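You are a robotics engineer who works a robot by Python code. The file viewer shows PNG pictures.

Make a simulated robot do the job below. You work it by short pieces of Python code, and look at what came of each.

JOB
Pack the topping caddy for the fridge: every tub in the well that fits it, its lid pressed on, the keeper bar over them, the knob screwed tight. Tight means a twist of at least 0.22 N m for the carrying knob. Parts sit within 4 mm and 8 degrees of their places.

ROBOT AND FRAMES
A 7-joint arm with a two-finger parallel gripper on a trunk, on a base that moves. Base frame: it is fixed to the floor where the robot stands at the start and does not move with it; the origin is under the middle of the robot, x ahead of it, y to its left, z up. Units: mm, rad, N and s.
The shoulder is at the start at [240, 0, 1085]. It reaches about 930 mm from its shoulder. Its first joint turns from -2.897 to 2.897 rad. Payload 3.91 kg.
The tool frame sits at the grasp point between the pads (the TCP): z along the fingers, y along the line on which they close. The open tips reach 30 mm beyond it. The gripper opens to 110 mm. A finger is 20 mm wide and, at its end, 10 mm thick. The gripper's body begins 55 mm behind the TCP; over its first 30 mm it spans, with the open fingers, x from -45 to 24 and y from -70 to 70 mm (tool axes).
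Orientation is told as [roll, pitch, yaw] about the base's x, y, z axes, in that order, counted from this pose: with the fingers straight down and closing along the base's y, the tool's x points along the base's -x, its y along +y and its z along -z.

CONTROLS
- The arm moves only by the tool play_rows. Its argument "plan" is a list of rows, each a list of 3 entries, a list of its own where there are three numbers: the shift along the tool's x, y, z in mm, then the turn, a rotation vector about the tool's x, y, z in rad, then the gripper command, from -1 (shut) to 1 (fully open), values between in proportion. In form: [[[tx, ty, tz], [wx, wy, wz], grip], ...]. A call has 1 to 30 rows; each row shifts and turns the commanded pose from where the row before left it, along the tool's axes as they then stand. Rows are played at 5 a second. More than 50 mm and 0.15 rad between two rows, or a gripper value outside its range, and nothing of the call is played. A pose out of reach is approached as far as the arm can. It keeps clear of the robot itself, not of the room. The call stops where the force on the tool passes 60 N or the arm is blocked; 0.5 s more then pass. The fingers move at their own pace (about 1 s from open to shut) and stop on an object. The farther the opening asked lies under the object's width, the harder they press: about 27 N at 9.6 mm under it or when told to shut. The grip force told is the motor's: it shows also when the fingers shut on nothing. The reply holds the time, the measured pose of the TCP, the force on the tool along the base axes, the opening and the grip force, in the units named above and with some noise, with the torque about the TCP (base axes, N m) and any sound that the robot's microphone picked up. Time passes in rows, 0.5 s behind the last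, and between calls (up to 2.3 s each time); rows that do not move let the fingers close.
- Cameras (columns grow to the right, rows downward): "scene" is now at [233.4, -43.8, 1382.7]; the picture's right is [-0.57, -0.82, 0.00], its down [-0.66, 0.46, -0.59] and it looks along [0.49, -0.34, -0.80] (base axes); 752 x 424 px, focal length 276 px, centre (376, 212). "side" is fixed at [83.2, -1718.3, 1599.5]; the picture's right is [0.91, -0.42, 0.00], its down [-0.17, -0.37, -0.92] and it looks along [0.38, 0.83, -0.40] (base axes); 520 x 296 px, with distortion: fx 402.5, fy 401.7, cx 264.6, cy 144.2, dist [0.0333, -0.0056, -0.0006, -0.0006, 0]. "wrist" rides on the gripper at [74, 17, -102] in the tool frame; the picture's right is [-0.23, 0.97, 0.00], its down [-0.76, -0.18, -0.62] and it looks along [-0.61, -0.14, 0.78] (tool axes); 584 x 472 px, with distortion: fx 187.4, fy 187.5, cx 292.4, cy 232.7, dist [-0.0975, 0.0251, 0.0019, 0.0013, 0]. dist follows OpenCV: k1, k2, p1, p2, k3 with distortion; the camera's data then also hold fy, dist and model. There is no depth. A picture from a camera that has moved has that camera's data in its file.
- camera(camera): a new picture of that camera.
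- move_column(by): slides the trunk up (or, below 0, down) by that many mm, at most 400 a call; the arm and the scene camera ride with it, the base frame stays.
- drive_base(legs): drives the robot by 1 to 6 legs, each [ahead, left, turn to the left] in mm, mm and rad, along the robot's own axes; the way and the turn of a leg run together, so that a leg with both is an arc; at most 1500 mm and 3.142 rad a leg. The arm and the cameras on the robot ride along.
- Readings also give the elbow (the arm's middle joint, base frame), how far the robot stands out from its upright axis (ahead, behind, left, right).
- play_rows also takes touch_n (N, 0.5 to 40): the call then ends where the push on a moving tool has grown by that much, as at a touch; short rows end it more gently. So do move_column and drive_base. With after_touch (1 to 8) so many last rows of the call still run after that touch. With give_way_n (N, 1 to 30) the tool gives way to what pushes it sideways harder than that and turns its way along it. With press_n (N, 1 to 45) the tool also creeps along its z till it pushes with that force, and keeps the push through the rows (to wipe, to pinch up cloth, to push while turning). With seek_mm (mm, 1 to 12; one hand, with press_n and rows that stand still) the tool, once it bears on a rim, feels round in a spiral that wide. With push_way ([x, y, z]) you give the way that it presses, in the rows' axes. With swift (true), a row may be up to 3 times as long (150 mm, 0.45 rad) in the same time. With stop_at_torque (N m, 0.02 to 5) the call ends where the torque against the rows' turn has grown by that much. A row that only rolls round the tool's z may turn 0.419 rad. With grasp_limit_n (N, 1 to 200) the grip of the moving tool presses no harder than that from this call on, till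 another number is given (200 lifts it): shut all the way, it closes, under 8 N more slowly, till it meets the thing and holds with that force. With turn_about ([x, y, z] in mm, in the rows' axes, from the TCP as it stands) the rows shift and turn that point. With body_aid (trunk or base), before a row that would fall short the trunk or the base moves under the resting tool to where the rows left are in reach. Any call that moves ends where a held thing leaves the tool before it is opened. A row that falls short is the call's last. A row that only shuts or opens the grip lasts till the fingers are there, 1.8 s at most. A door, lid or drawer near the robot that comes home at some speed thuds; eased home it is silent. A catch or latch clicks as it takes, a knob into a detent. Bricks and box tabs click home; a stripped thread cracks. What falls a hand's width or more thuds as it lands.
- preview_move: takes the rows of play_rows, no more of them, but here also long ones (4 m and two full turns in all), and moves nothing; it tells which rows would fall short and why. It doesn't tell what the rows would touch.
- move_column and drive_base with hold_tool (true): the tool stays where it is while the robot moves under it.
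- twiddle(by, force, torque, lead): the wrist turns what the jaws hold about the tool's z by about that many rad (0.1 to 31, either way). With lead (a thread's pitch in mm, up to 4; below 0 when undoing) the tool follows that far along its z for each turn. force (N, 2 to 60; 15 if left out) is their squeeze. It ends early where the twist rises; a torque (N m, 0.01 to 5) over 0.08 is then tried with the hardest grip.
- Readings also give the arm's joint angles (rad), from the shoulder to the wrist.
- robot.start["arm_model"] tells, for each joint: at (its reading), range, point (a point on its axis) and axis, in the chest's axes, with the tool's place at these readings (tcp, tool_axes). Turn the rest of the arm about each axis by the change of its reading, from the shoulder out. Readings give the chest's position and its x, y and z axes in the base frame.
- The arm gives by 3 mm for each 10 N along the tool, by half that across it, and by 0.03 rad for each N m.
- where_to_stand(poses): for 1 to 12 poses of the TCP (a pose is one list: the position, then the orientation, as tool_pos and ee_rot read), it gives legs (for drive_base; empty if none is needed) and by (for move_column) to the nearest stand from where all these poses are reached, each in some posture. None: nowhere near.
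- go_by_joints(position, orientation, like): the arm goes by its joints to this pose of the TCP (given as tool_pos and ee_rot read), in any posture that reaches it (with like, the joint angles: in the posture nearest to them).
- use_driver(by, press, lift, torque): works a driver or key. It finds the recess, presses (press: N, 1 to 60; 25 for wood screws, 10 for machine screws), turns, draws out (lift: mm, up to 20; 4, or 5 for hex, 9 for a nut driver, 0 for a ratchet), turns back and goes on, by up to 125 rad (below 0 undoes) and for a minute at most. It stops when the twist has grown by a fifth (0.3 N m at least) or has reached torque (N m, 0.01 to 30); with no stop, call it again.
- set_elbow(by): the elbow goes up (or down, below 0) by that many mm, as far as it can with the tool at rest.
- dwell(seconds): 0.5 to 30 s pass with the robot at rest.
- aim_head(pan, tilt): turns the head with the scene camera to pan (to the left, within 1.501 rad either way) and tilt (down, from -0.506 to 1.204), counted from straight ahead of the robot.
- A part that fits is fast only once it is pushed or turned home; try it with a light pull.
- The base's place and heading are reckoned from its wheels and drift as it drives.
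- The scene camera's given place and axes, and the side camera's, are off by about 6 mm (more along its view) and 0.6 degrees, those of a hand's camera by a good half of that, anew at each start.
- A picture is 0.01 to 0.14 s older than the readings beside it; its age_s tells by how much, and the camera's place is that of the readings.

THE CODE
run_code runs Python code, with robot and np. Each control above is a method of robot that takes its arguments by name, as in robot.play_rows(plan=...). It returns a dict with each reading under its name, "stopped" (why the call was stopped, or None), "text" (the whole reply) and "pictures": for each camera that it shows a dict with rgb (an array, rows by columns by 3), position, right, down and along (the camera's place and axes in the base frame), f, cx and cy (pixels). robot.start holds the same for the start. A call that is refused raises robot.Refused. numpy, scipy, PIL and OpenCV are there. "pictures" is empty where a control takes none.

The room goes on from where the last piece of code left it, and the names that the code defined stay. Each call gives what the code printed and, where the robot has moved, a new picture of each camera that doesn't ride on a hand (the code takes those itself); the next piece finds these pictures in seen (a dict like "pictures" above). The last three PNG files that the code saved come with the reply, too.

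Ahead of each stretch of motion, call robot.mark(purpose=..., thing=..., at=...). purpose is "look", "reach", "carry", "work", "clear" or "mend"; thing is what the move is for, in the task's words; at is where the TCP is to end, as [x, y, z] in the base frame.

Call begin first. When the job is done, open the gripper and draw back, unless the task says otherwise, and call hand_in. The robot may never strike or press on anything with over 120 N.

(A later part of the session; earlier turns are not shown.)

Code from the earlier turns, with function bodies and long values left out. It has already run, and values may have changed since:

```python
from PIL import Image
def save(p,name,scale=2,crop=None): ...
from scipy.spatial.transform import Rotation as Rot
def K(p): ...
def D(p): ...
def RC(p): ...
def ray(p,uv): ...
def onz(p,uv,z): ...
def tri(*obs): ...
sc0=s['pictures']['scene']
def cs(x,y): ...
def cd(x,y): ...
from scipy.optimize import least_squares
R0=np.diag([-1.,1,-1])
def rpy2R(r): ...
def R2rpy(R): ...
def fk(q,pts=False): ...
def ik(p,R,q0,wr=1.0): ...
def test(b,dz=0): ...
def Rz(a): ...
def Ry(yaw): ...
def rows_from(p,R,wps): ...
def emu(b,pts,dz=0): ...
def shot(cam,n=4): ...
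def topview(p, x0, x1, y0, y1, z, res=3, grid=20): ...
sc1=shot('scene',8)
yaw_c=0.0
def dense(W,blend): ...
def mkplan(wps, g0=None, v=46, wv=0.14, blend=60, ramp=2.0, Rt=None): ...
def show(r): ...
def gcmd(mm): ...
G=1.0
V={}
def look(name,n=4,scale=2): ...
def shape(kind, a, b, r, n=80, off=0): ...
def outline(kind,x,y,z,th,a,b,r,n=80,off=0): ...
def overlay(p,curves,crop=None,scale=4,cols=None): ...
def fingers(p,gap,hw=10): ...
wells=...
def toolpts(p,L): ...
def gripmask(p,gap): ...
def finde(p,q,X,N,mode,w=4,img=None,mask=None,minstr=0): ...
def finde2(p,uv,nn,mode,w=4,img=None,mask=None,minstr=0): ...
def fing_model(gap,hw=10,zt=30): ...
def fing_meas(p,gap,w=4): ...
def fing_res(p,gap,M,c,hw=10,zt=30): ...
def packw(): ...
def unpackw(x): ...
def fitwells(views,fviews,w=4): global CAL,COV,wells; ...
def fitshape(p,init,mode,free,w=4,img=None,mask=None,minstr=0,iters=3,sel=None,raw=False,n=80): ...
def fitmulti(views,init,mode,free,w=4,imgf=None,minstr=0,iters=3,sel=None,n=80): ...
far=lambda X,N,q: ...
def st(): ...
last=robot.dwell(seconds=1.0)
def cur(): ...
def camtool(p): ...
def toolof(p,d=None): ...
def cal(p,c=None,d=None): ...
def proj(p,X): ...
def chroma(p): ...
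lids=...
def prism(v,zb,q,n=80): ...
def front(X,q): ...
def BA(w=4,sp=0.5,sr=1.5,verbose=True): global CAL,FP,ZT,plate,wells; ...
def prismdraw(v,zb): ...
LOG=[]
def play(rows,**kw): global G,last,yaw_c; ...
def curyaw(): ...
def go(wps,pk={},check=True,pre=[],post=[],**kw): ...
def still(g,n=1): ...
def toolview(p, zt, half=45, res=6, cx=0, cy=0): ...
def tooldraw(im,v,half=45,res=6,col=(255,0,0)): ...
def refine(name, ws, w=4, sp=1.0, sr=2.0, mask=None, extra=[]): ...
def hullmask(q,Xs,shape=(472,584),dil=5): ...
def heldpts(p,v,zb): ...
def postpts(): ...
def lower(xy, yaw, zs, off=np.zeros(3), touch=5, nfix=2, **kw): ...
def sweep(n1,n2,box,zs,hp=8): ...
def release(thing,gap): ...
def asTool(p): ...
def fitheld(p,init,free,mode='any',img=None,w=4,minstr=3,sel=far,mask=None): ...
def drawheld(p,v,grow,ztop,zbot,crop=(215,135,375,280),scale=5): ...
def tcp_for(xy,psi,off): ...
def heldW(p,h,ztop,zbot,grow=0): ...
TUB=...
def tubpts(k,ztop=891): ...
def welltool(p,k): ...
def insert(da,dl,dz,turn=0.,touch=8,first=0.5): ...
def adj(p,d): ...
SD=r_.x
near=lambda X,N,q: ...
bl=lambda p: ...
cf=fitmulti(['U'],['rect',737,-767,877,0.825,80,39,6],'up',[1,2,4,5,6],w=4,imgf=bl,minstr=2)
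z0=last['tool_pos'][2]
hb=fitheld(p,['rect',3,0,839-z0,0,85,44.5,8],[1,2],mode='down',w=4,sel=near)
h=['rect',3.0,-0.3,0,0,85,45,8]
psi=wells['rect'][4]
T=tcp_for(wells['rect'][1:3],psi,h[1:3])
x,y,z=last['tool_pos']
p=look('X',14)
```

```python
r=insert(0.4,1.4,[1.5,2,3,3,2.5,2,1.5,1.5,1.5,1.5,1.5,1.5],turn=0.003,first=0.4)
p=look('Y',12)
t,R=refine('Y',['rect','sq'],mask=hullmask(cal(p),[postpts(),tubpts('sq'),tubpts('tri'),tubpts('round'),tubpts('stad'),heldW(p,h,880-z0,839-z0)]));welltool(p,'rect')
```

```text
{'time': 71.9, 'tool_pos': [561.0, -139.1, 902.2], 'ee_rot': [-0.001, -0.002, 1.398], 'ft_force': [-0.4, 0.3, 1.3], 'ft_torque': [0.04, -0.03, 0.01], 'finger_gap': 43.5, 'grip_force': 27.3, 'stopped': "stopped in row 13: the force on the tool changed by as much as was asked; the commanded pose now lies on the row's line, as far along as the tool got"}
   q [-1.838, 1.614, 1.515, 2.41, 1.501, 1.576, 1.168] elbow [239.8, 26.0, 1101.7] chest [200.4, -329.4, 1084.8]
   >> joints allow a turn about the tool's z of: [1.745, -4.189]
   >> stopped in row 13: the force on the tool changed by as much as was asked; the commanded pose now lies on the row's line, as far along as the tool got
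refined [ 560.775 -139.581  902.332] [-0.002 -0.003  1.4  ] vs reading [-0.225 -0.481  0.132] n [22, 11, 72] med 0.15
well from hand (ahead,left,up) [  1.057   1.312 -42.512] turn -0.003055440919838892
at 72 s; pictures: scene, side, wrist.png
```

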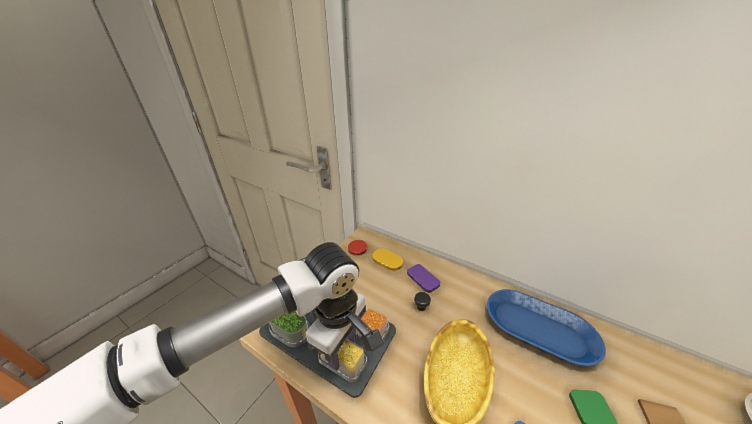

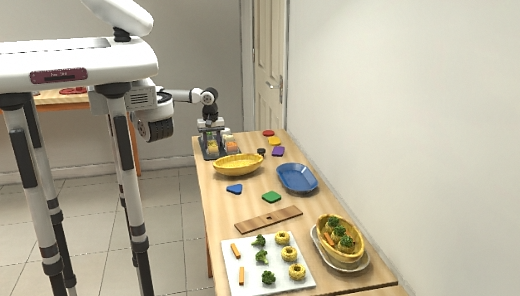

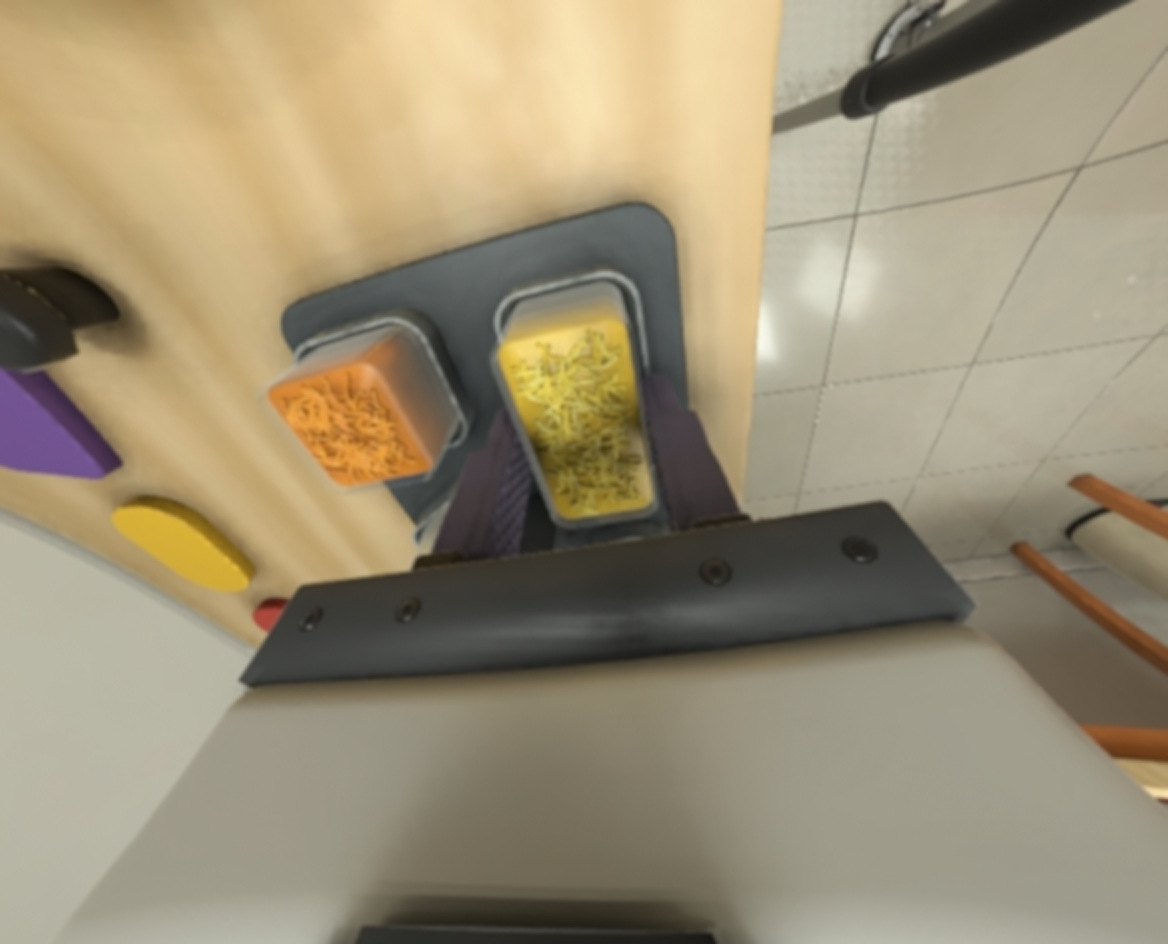

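```python
import re
def chain(x,upto=None):
    P=np.array([770.5,-16.7,893.8])+x[:3];R=Rot.from_rotvec(x[3:6]/1000).as_matrix()@Ry(1.802);out=[]
    for i,(rows,kw,res) in enumerate(LOG):
        if i>0:
            n=len(rows)
            if res['stopped']:
                m=re.search(r'row (\d+)',res['stopped']);n=int(m.group(1)) if m else n
            for a,b,g in rows[:n]:
                P=P+R@np.array(a);R=R@Rot.from_rotvec(b).as_matrix()
            if res['stopped']: P=P+R[:,2]*((np.array(res['tool_pos'])-P)@R[:,2])
        out.append((P.copy(),R.copy()))
    return out
def errs(x):
    return np.array([np.r_[np.array(res['tool_pos'])-P,1000*Rot.from_matrix(rpy2R(res['ee_rot'])@R.T).as_rotvec()] for (P,R),(_,_,res) in zip(chain(x),LOG)])
X0=least_squares(lambda x:(errs(x)/[1,1,1,3,3,3]).ravel(),np.zeros(6)).x;print(X0)
np.set_printoptions(precision=1,suppress=True,linewidth=160)
for e,(rows,kw,res) in zip(errs(X0),LOG): print(len(rows),'T' if res['stopped'] else ' ',np.array(res['tool_pos']),e)
np.set_printoptions(precision=3,suppress=True,linewidth=160)
```

```text
[-0.211 -1.16  -0.351 -1.132 -2.872 -4.29 ]
7   [770.4 -17.8 894. ] [ 0.1  0.1  0.6 -2.1 -1.   3.3]
10   [ 638.  -174.1  920.7] [-0.2 -0.4 -0.6  0.1 -0.3  1.3]
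14 T [ 640.  -175.1  911. ] [ 0.3 -1.  -0.   2.2  0.3 -0.7]
13 T [ 638.5 -175.8  901.5] [ 0.3 -1.4 -0.   2.2  0.3 -0.7]
1   [ 638.7 -176.2  901.4] [ 0.5 -1.8 -0.1  2.2  0.3 -0.7]
11   [ 733.2 -173.   891.6] [ 0.2 -1.2 -0.5 -0.   0.4 -0.7]
1   [ 733.2 -173.   891.7] [ 0.2 -1.2 -0.4 -0.   0.4 -0.7]
10   [648.2 -85.3 915.8] [ 1.   0.7 -1.6  5.6  0.9 -2. ]
14 T [647.  -86.4 900.2] [ 0.8  1.6  0.   5.   0.1 -2. ]
1   [647.  -86.4 900.2] [ 0.8  1.6  0.   5.   0.1 -2. ]
14   [ 805.7 -348.8  894. ] [ 0.9 -0.5  0.7  1.8  4.   2. ]
1   [ 805.7 -348.8  894.1] [ 0.9 -0.5  0.8  1.9  2.   2. ]
16   [670.5   0.9 917.1] [-0.6 -1.6 -2.3 -4.1  2.9 -3. ]
13 T [671.4   4.  900.9] [ 0.   0.5 -0.  -4.1  2.9 -1. ]
1   [671.3   4.6 901.1] [-0.1  1.1  0.2 -4.1  2.9 -1. ]
20   [ 482.5 -584.8  888. ] [-2.2 -0.1 -1.8 -2.2 -0.2  4. ]
3   [ 488.1 -581.4  893.3] [-1.1  0.7 -0.6 -3.2  1.8  2. ]
22   [583.2   2.8 926.4] [-0.   1.9  1.5  2.  -3.2  1.8]
16 T [581.6   1.2 900.1] [ 0.1  0.8  0.  -4.2  2.   5.8]
1   [581.6   1.3 900.1] [ 0.1  0.9  0.  -4.2  2.   5.8]
23   [ 732.1 -771.6  939.1] [ 0.8  0.4  0.   0.1  0.8 -1.1]
7   [ 734.4 -769.1  894.9] [-0.7  0.2  1.9  1.7 -3.4  3.9]
22   [ 559.8 -142.3  919.3] [-2.4 -1.7 -1.2  0.5 -4.2 -3.3]
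14 T [ 561.  -139.1  902.2] [ 0.2  0.9 -0.   3.5 -4.8  1.7]
at 72 s; pictures: none, as the robot has not moved
```

```python
CMD=list(chain(X0)[-1])
def meas(): return np.array(last['tool_pos'],float),rpy2R(last['ee_rot'])
def cur(): return CMD[0].copy(),CMD[1].copy()
def curyaw():
    y=R2rpy(CMD[1])[2];return y+2*np.pi*np.round((yaw_c-y)/(2*np.pi))
def look(name,n=4,scale=2):
    p=shot('wrist',n);p['tool']=meas();p['cmd']=cur();p['gap']=last['finger_gap'];V[name]=p;save(p,'wrist.png',scale);return p
def play(rows,**kw):
    global last,G,yaw_c
    r=robot.play_rows(plan=rows,**kw);last={k:v for k,v in r.items() if k!='pictures'};LOG.append((rows,kw,last))
    n=len(rows)
    if r['stopped']:
        m=re.search(r'row (\d+)',r['stopped']);n=int(m.group(1)) if m else n
    G=rows[n-1][2];P,R=CMD
    for a,b,g in rows[:n]: P=P+R@np.array(a);R=R@Rot.from_rotvec(b).as_matrix()
    t,Rm=meas()
    if r['stopped'] or 'press_n' in kw: P=P+R[:,2]*((t-P)@R[:,2])
    if 'seek_mm' in kw or 'give_way_n' in kw or 'stop_at_torque' in kw: P,R=t,Rm
    e=t-P;er=Rot.from_matrix(Rm@R.T).as_rotvec()
    if np.linalg.norm(r['ft_force'])<4 and np.linalg.norm(e)<5: P=P+0.06*e;R=Rot.from_rotvec(0.05*er).as_matrix()@R
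    CMD[:]=[P,R];yaw_c=yaw_c-sum(a[1][2] for a in rows[:n]);yaw_c=curyaw()
    show(r);print('   meas-cmd',e.round(1),(er*1000).round(0));return r
def fitprism(views,init,free,zb=839,w=5,iters=3,imgf=chroma,masks={},n=80,mode='any'):
    v=list(init)
    for it in range(iters):
        ob=[]
        for nme in views:
            p=V[nme];q=cal(p);X,N=prism(v,zb,q,n)
            m,nn,ok=finde(p,q,X,N,mode,w if it==0 else 3,imgf(p),gripmask(p,p['gap'])|masks.get(nme,False),3);ok&=front(X,q);ob.append((q,m,nn,ok))
        def f(x):
            u=list(v)
            for i,a in zip(free,x):u[i]=a
            return np.concatenate([np.sum((proj(q,prism(u,zb,q,n)[0])-m)*nn,1)[ok] for q,m,nn,ok in ob]+[(x-np.array([v[i] for i in free]))*.02])
        r=least_squares(f,[v[i] for i in free],loss='soft_l1',f_scale=.4)
        for i,a in zip(free,r.x):v[i]=float(a)
    print(v[0],np.array(v[1:]),'rms',round(np.sqrt(np.mean(r.fun**2)),2),[int(o[3].sum()) for o in ob]);return v
lids['round'][4]=0
lids['round']=fitprism(['C','D2','E','I','O','P','S'],lids['round'],[1,2,3,5])
lids['stad']=fitprism(['C','D2','E','I','G'],lids['stad'],[1,2,3,4,5,6])
lids['rect']=fitprism(['I','C'],['rect',832,-241,849,1.0,89,49,10],[1,2,4,5,6,7],w=8)
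lids['rect']=fitprism(['I','C','G','H'],lids['rect'],[1,2,3,4,5,6,7])
lids['sq']=fitprism(['U','W'],['sq',631,-593,849,0.25,56,0,10],[1,2,4,5,7],w=8)
X=onz(cal(V['R']),np.array([(742,440),(870,362),(850,475)])/2,849);print(X,X.mean(0))
c=X.mean(0)
lids['tri']=fitprism(['R'],['tri',c[0],c[1],849,np.arctan2(*(X[0]-c)[1::-1]),23.5,0,12],[1,2,4,5,7],w=8)
Image.fromarray(np.vstack([np.hstack([overlay(cal(V[n]),prismdraw(lids[k],839),c,4) for n,k,c in row]) for row in([('I','rect',(70,0,230,150)),('I','stad',(70,130,230,280))],[('U','sq',(380,120,540,270)),('R','tri',(330,130,490,280))])])).save('top.png')
```

```text
round [887.161 -31.943 847.852   0.     58.607   0.      0.   ] rms 0.41 [29, 80, 80, 45, 80, 80, 80]
stad [ 870.253 -133.267  847.563    1.293   95.825   56.183    0.   ] rms 0.42 [80, 48, 36, 80, 53]
rect [ 835.14  -245.11   849.       0.963   88.311   48.402   11.063] rms 0.23 [52, 43]
rect [ 835.556 -245.096  848.38     0.968   88.109   48.915   10.44 ] rms 0.53 [52, 43, 75, 72]
sq [ 633.998 -590.725  849.       0.272   54.679    0.      11.49 ] rms 0.6 [80, 79]
[[ 531.581 -519.211  849.   ]
 [ 506.86  -465.182  849.   ]
 [ 569.594 -465.667  849.   ]] [ 536.012 -483.353  849.   ]
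tri [ 537.458 -482.088  849.      -1.547   22.499    0.      11.221] rms 0.17 [68]
at 72 s; pictures: top.png
```

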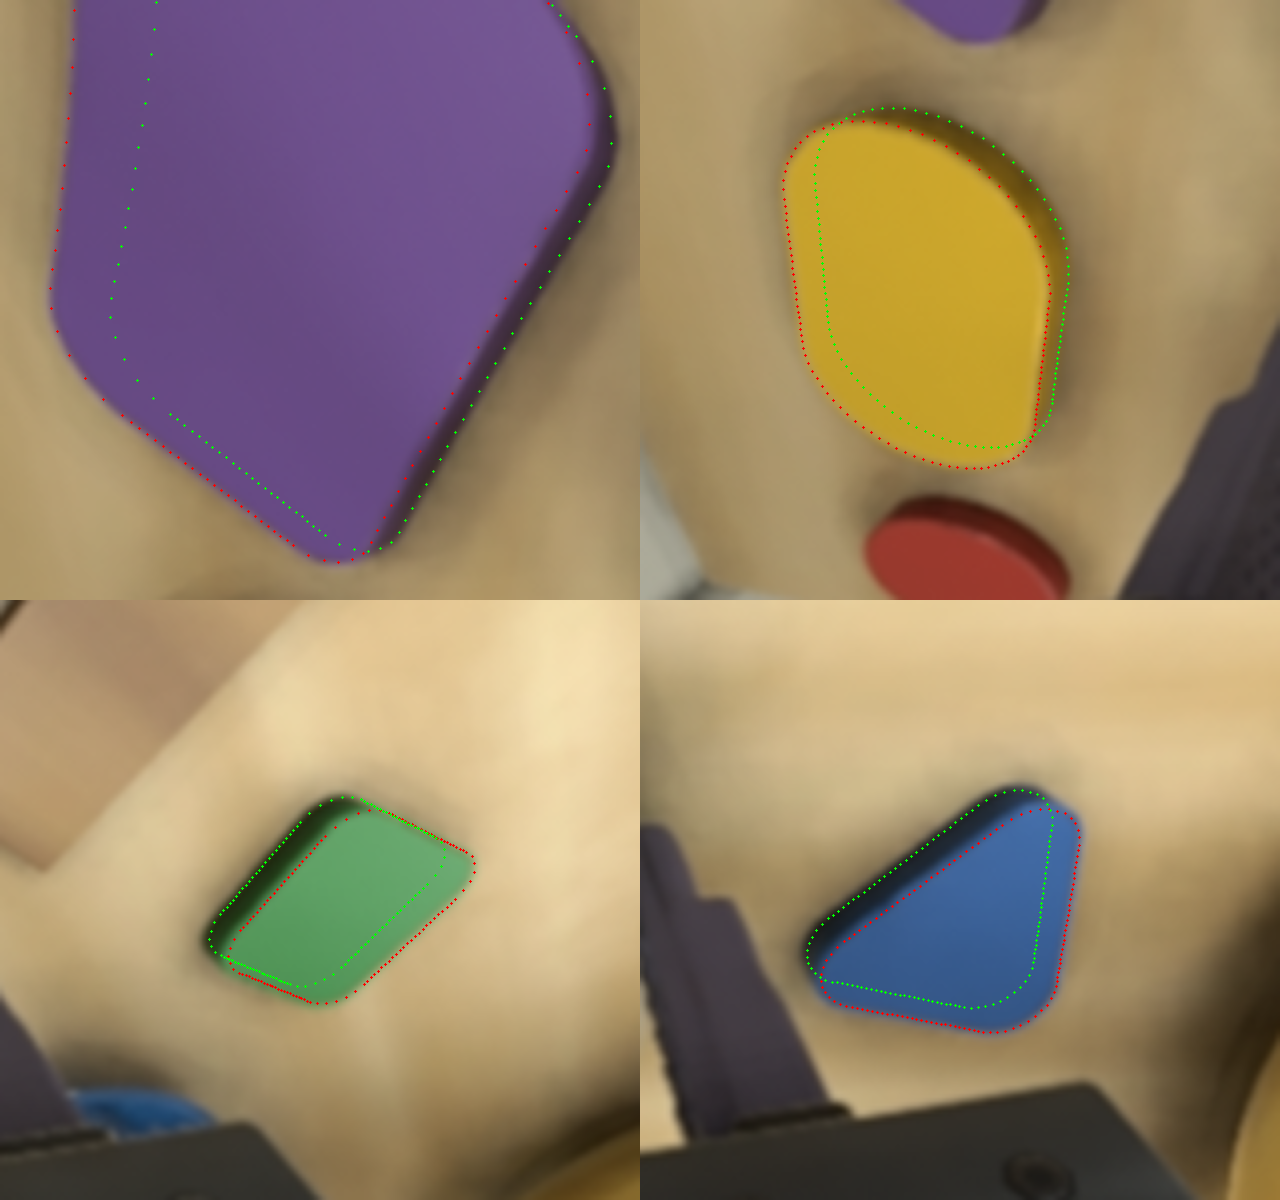

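```python
cS=lambda x,y:(150+(x+.5)/4-.5,20+(y+.5)/4-.5)
O_,S_,P_,T_=[cal(V[n]) for n in 'OSPT']
print('stud',tri((O_,(803/2,107/2)),(S_,cS(118,415)),(P_,(869/2,51/2)),(T_,(303/2,271/2))))
stud=fitmulti(['O','P','C'],['round',611.5,-77,918,0,9,0,0],'down',[1,2,3,5],w=3,minstr=8,n=40)
peg=fitmulti(['O','P','S','T'],['sq',611.5,-77,902,1.397,17,0,3],'down',[1,2,3,4,5],w=5,minstr=6,n=60)
def drawpost(n,c,sc,zs=895,hw=26):
    return overlay(cal(V[n]),[outline(*stud,n=30)[0],outline(*peg,n=48)[0]]+prismdraw(['sq',peg[1],peg[2],zs,1.397,hw,0,.3],846),c,sc)
Image.fromarray(np.vstack([np.hstack([drawpost('O',(325,10,425,110),7),drawpost('P',(345,0,445,100),7)]),np.hstack([drawpost('S',(155,70,255,170),7),drawpost('T',(135,70,235,170),7)])])).save('top.png')
```

```text
stud (array([611.127, -76.273, 916.875]), [array([ 0.1, -0.3]), array([ 0.9, -0.3]), array([-0.1, -0.8]), array([-0.6,  1. ])])
round [610.888 -75.933 916.589   0.      6.168   0.      0.   ] rms 0.26 [40, 40, 40]
sq [611.093 -77.04  903.688   1.405  16.463   0.      3.   ] rms 1.05 [50, 33, 33, 30]
at 72 s; pictures: top.png
```

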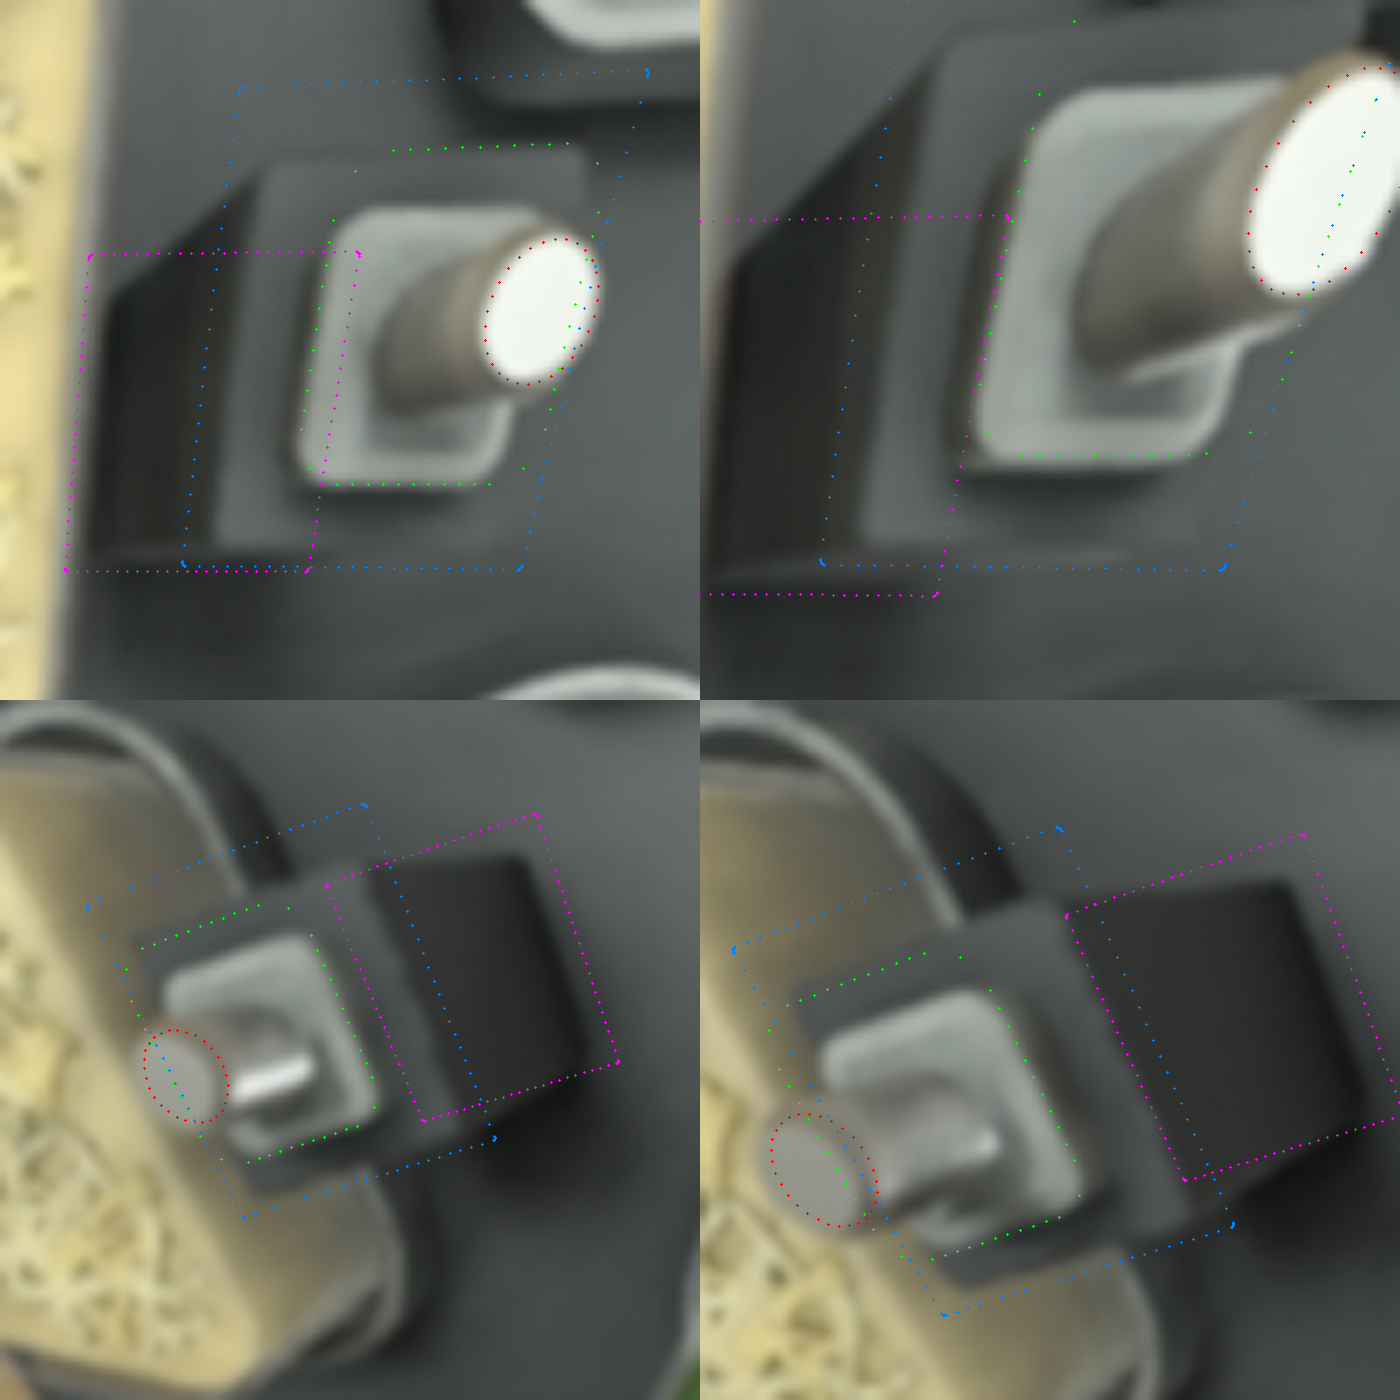

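```python
def cc(c,x,y,sc=7): return (c[0]+(x+.5)/sc-.5,c[1]+(y+.5)/sc-.5)
cO,cP,cS_,cT=(325,10),(345,0),(155,70),(135,70)
print('shoulder corner back-right',tri((O_,cc(cO,262,165)),(P_,cc(cP,940-700,42)),(S_,cc(cS_,135,935-700)),(T_,cc(cT,787-700,995-700))))
print('shoulder corner back-left',tri((O_,cc(cO,213,545)),(P_,cc(cP,860-700,540)),(S_,cc(cS_,255,1198-700)),(T_,cc(cT,957-700,1292-700))))
print('shoulder corner front-right',tri((O_,cc(cO,590,147)),(S_,cc(cS_,365,863-700)),(T_,cc(cT,1052-700,897-700))))
peg=fitmulti(['O','P','S','T'],['sq',611.2,-76.6,901,1.397,13.5,0,2],'down',[1,2,3,4,5],w=2.5,minstr=8,n=60)
def drawtub(n,k,c,sc,zt):
    v=list(TUB[k]);v[1:3]=wells[k][1:3];v[4]=wells[k][4];v[3]=zt
    return overlay(cal(V[n]),[outline(*v,n=100)[0]],c,sc)
TUB['stad'][5:7]=[90.5,51];TUB['round'][5]=54.3;TUB['rect'][5:7]=[85,45]
Image.fromarray(np.vstack([np.hstack([drawtub('L','sq',(315,15,485,185),4,887),drawtub('Y','sq',(100,120,270,290),4,887)]),np.hstack([drawtub('T','tri',(60,45,230,215),4,887),drawtub('P','tri',(205,0,375,170),4,887)])])).save('top.png')
```

```text
shoulder corner back-right (array([620.009, -88.328, 894.694]), [array([ 0. , -0.4]), array([ 0.3, -1.2]), array([-0.2,  0.9]), array([ 0.8, -0.3])])
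shoulder corner back-left (array([623.73 , -67.395, 895.117]), [array([0.1, 0. ]), array([-0.1, -0.1]), array([ 0.1, -0.1]), array([-0.1,  0.1])])
shoulder corner front-right (array([598.895, -84.626, 894.833]), [array([-0.1,  0.8]), array([-0.9, -0.4]), array([ 0.7, -0.1])])
sq [611.484 -75.955 901.051   1.398  14.169   0.      2.   ] rms 0.46 [51, 50, 48, 52]
at 72 s; pictures: top.png
```

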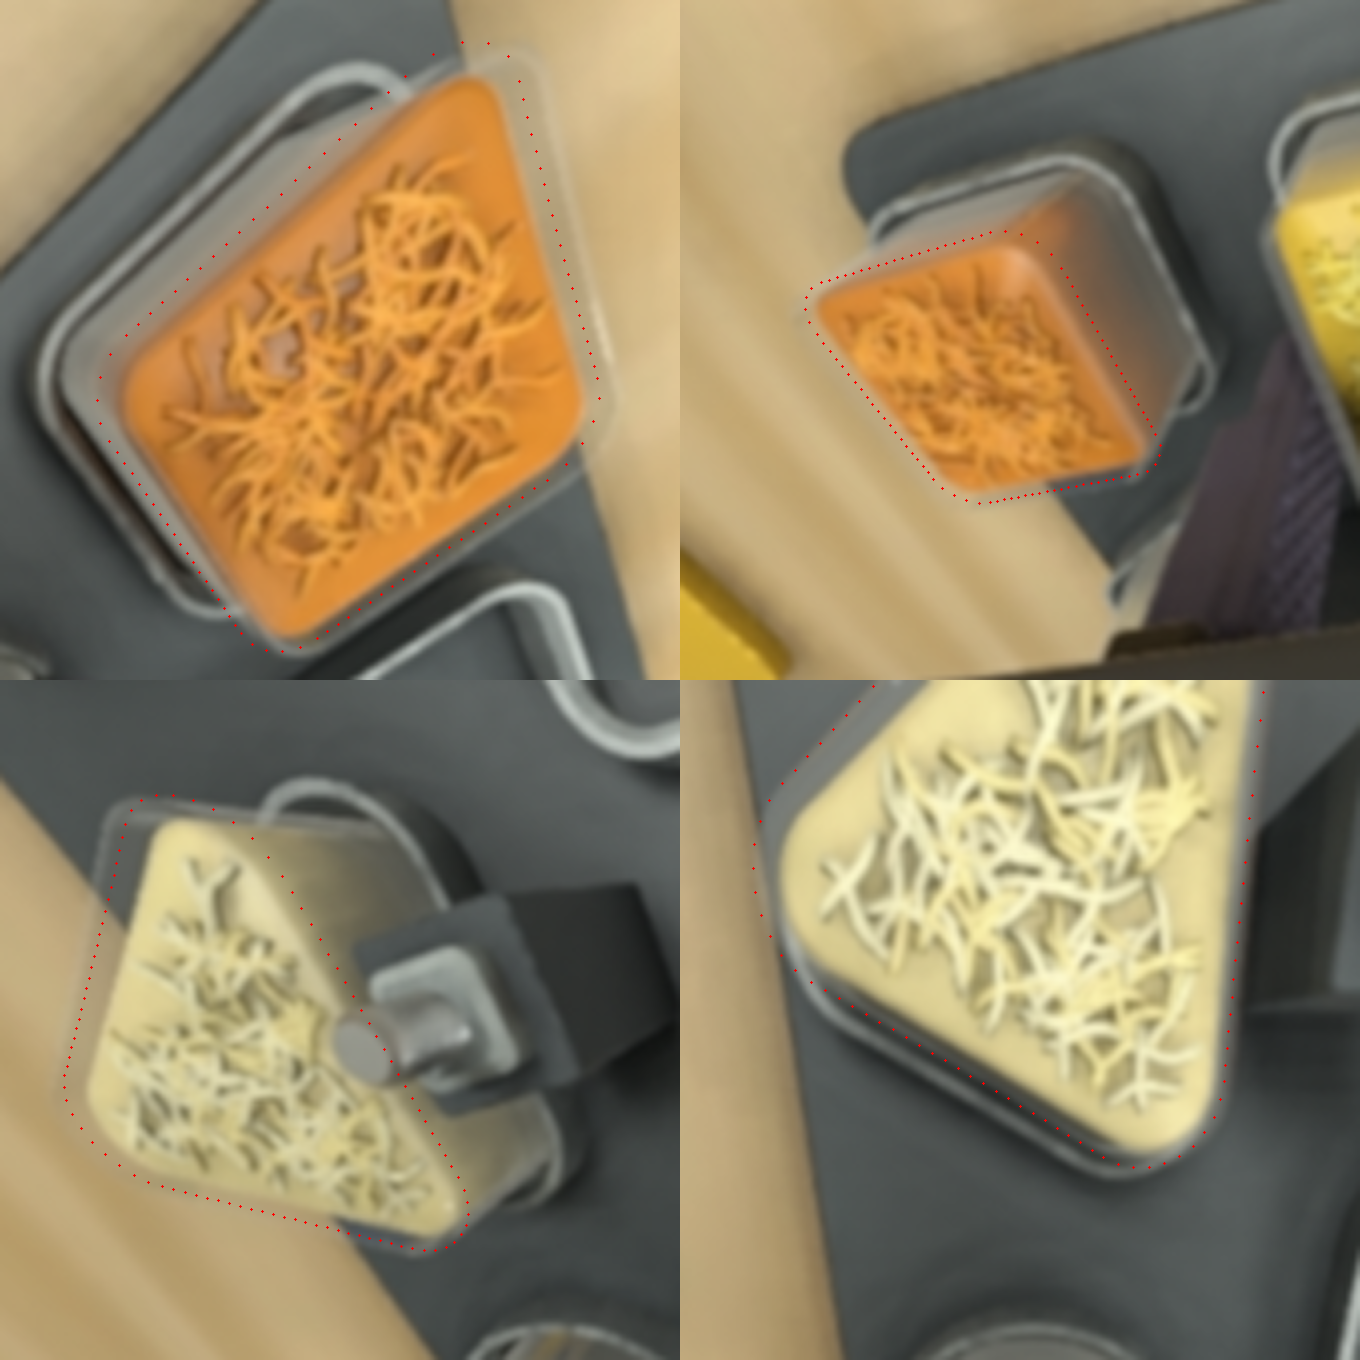

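```python
POST=[611.3,-76.1]
def postpts(): return np.r_[outline('sq',*POST,845,1.397,23,0,1)[0],outline('sq',*POST,896,1.397,23,0,1)[0],outline('round',*POST,918,0,10,0,0)[0]]
FI={}
FI['sq']=fitmulti(['K','L','X','Y'],['sq',638.6,-172.8,885,1.397,46.5,0,6],'up',[1,2,3,4,5],w=4,imgf=bl,minstr=3,sel=far)
FI['tri']=fitmulti(['O','P','S','T'],['tri',651,-83.8,885,-0.174,19,0,7.5],'any',[1,2,3,4,5,7],w=4,minstr=5,sel=far)
FI['round']=fitmulti(['S','T'],['round',671.7,6,885,0,49.5,0,0],'down',[1,2],w=4,minstr=5,sel=far)
# same fit, in hand, while the round tub stood on the table, for comparison
TP={'sq':[638.6,-172.8,1.396],'tri':[650.9,-83.8,-0.174],'round':[671.7,6.2,0],'stad':[581.4,-0.5,1.40],'rect':[561.6,-136.7,1.40]}
def ruler(n,k,c,sc,zs):
    v=list(TUB[k]);v[1:3]=TP[k][:2];v[4]=TP[k][2]
    return overlay(cal(V[n]),[outline(*(v[:3]+[z]+v[4:]),n=100)[0] for z in zs],c,sc)
Image.fromarray(np.vstack([np.hstack([ruler('L','sq',(315,15,485,185),4,[889]),ruler('Y','sq',(100,120,270,290),4,[889])]),np.hstack([ruler('T','tri',(60,45,230,215),4,[889]),ruler('S','round',(140,150,310,320),4,[889])])])).save('top.png')
```

```text
sq [ 638.738 -172.99   886.997    1.395   46.728    0.       6.   ] rms 0.56 [42, 43, 41, 41]
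tri [651.02  -83.391 886.196  -0.169  19.761   0.      8.386] rms 0.93 [64, 54, 48, 49]
round [673.198   5.707 885.      0.     49.5     0.      0.   ] rms 0.19 [24, 24]
at 72 s; pictures: top.png
```

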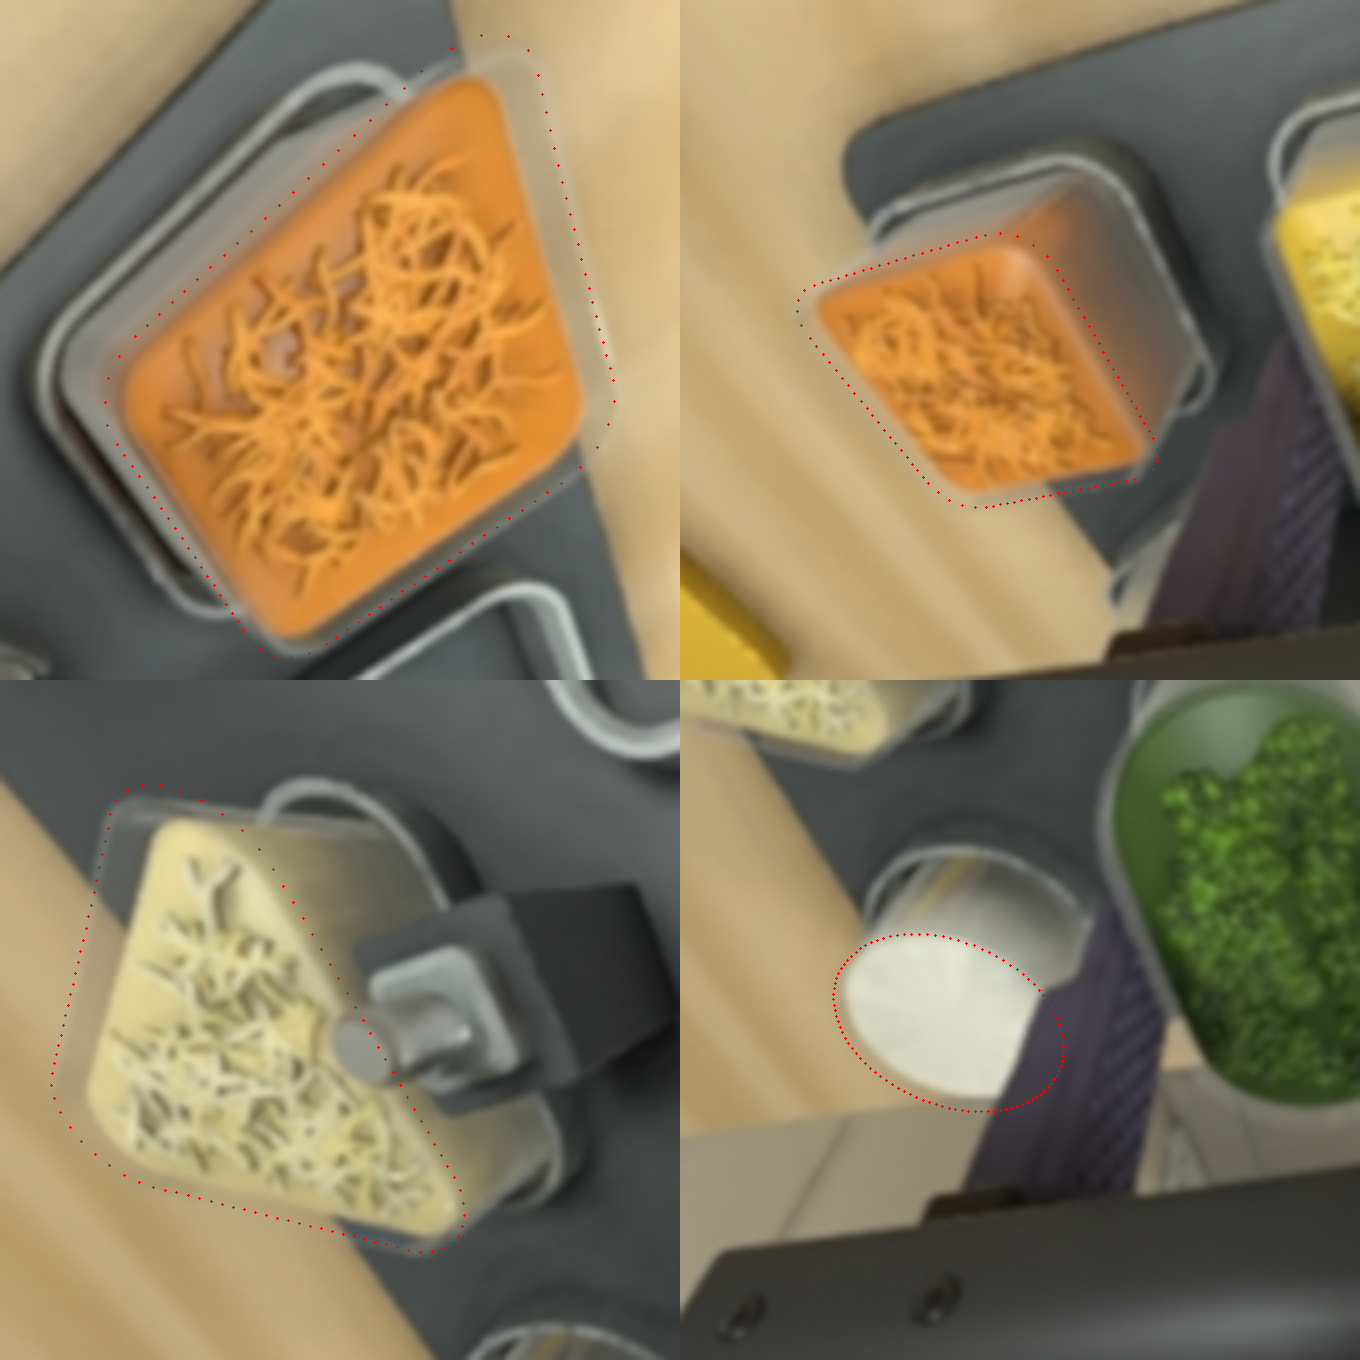

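```python
S1=adj(sc1,SD)
print('door handle',tri((S1,(322,166)),(sc0,(103,110))),tri((S1,(288,165)),(sc0,(37,132))))
_play=play
def play(rows,**kw):
    global G
    r=_play(rows,**kw)
    if 'after_touch' in kw: G=rows[-1][2]
    return r
release('oblong tub (corn)',55)
x,y,z=cur()[0];L=lids['rect']
robot.mark(purpose='reach',thing='purple oblong lid',at=[round(L[1]),round(L[2]),870])
g=gcmd(66)
go([[x,y,955,1.40,G],[L[1],L[2],950,L[4],g],[L[1],L[2],877,L[4],g]],blend=[25,50],v=44,ramp=2.5,post=still(g,1))
p=look('L1',12)
v=fitprism(['L1'],L,[1,2,4,5,6,7],w=6)
def inhand(p,v):
    t,R=toolof(p);a=((np.r_[v[1:4]]-t)@R)@R0;d=v[4]-R2rpy(R)[2];print('from hand (ahead,left,up)',a,'turn',round(d,3));return a,d
inhand(p,v)
Image.fromarray(overlay(cal(p),prismdraw(v,839),(200,110,400,280),5)).save('top.png')
```

```text
door handle (array([1019.815,  141.697, 1026.785]), [array([-0. , -0.1]), array([0.1, 0.1])]) (array([ 993.437,  252.67 , 1028.813]), [array([-0.2, -1.4]), array([2.6, 1.9])])
{'time': 72.7, 'tool_pos': [561.2, -138.9, 902.2], 'ee_rot': [0.007, 0.002, 1.399], 'ft_force': [-0.4, -0.1, -0.4], 'ft_torque': [0.0, -0.01, 0.0], 'finger_gap': 55.7, 'grip_force': 0.1, 'stopped': None}
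   q [-1.833, 1.616, 1.515, 2.405, 1.496, 1.581, 1.168] elbow [240.5, 28.4, 1103.4] chest [200.5, -329.4, 1084.9]
   >> mean force: [-0.18, -0.34, 0.21]
   >> joints allow a turn about the tool's z of: [1.745, -4.189]
   meas-cmd [ 0.4  1.1 -0. ] [1. 4. 3.]
13 rows
{'time': 75.8, 'tool_pos': [835.3, -247.6, 878.0], 'ee_rot': [0.0, -0.001, 0.971], 'ft_force': [0.6, 0.4, -0.2], 'ft_torque': [0.0, 0.01, 0.02], 'finger_gap': 66.6, 'grip_force': 0.0, 'stopped': None}
   q [-0.976, 1.611, 1.614, 1.646, 1.534, 1.524, 1.501] elbow [530.5, -51.9, 1096.8] chest [200.5, -329.4, 1084.9]
   >> joints allow a turn about the tool's z of: [1.396, -4.538]
   meas-cmd [-0.3 -2.5  1. ] [ 1. -1.  3.]
rect [ 836.036 -245.031  848.38     0.966   87.843   49.736   11.22 ] rms 0.33 [80]
from hand (ahead,left,up) [  2.487   0.826 -29.154] turn -0.006
at 76 s; pictures: scene, side, wrist.png, top.png
```

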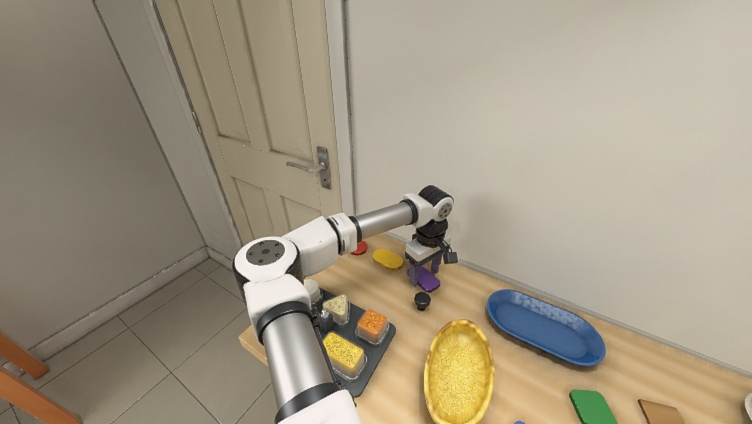

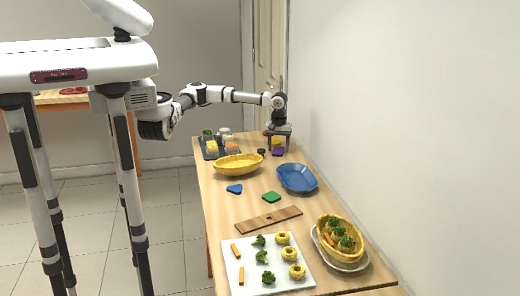

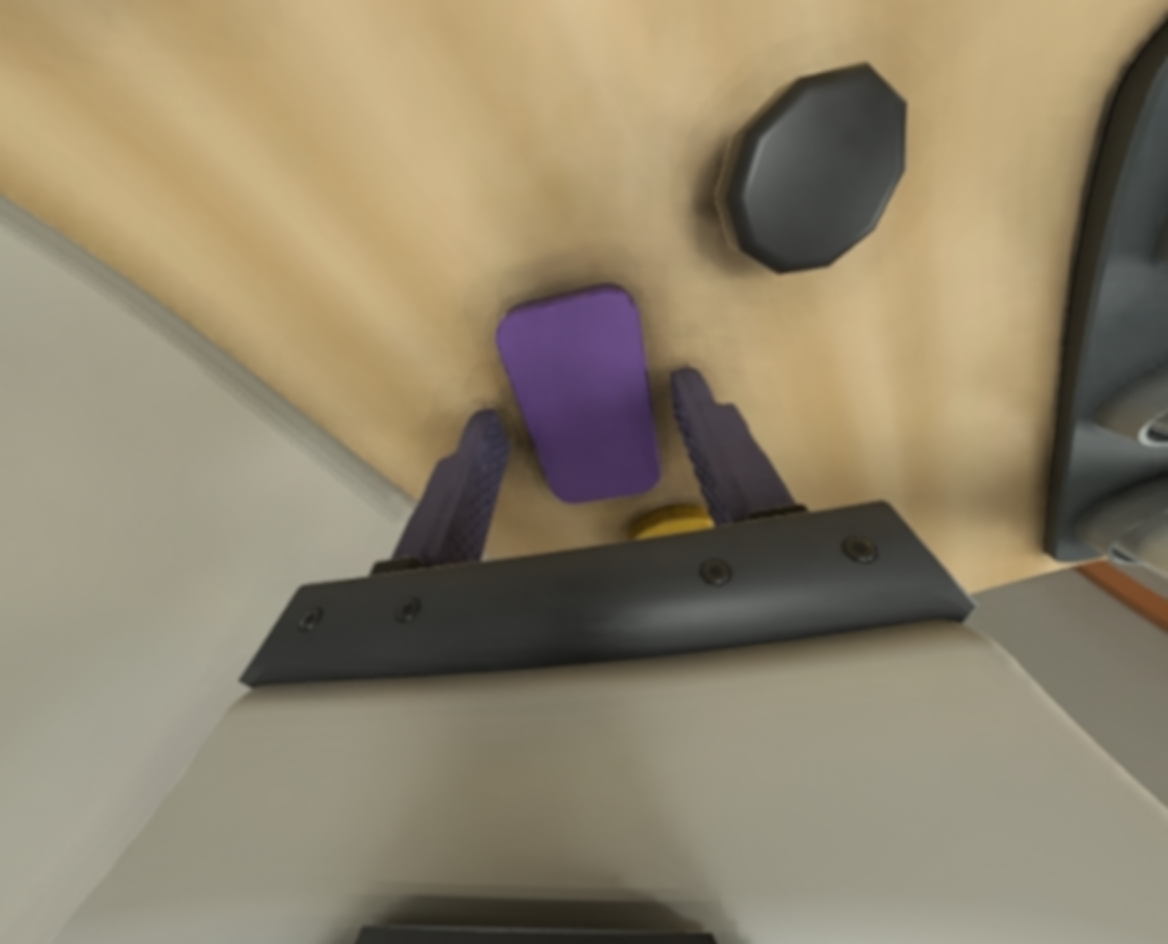

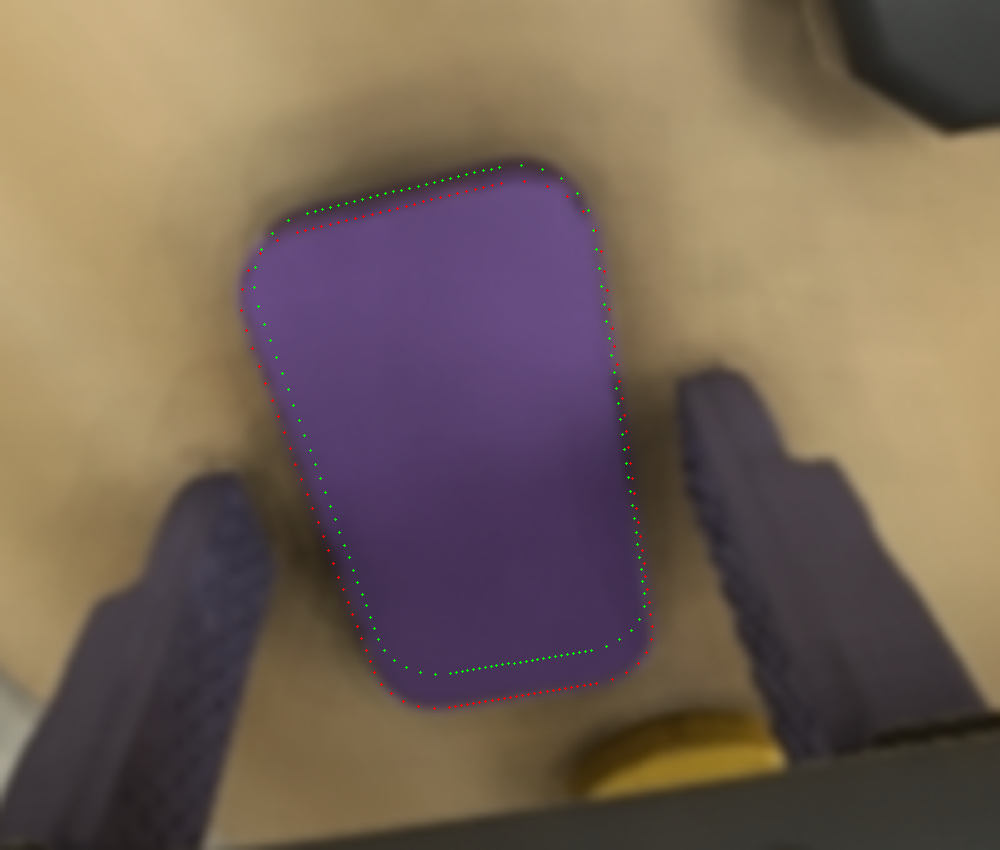

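```python
def picklow(width,dz,da=0,dl=0,turn=0):
    rows=[[[-da*(i<2)/2,dl*(i<2)/2,d],[0,0,-turn*(i<2)/2],G] for i,d in enumerate(dz)]+[[[0,0,-0.8],[0,0,0],G]]+still(gcmd(width-13))
    return play(rows,touch_n=3,after_touch=2)
r=picklow(48,[2.5,2,1.5,1.2,1.2,1.2,1.2,1.2,1.2],da=0.6)
p=look('L2',14);z0=last['tool_pos'][2]
v=fitprism(['L2'],lids['rect'],[1,2,4,5,6,7],w=4);inhand(p,v)
Image.fromarray(overlay(cal(p),prismdraw(v,839)+fingers(p,last['finger_gap']),(200,110,400,280),5)).save('top.png')
```

```text
{'time': 78.8, 'tool_pos': [836.0, -244.2, 870.5], 'ee_rot': [0.0, -0.001, 0.971], 'ft_force': [1.0, -0.1, 0.0], 'ft_torque': [0.01, 0.02, 0.01], 'finger_gap': 48.8, 'grip_force': 27.1, 'stopped': None}
   q [-0.977, 1.602, 1.623, 1.639, 1.543, 1.515, 1.51] elbow [532.7, -48.8, 1096.4] chest [200.5, -329.4, 1084.9]
   >> joints allow a turn about the tool's z of: [1.396, -4.538]
   >> a touch in row 7; it went on from row 10
   meas-cmd [0.1 0.6 5.8] [ 1. -1.  3.]
rect [ 835.102 -245.534  848.38     0.969   87.668   49.442   10.901] rms 0.28 [55]
from hand (ahead,left,up) [ -1.304   0.028 -22.09 ] turn -0.003
at 79 s; pictures: scene, side, wrist.png, top.png
```

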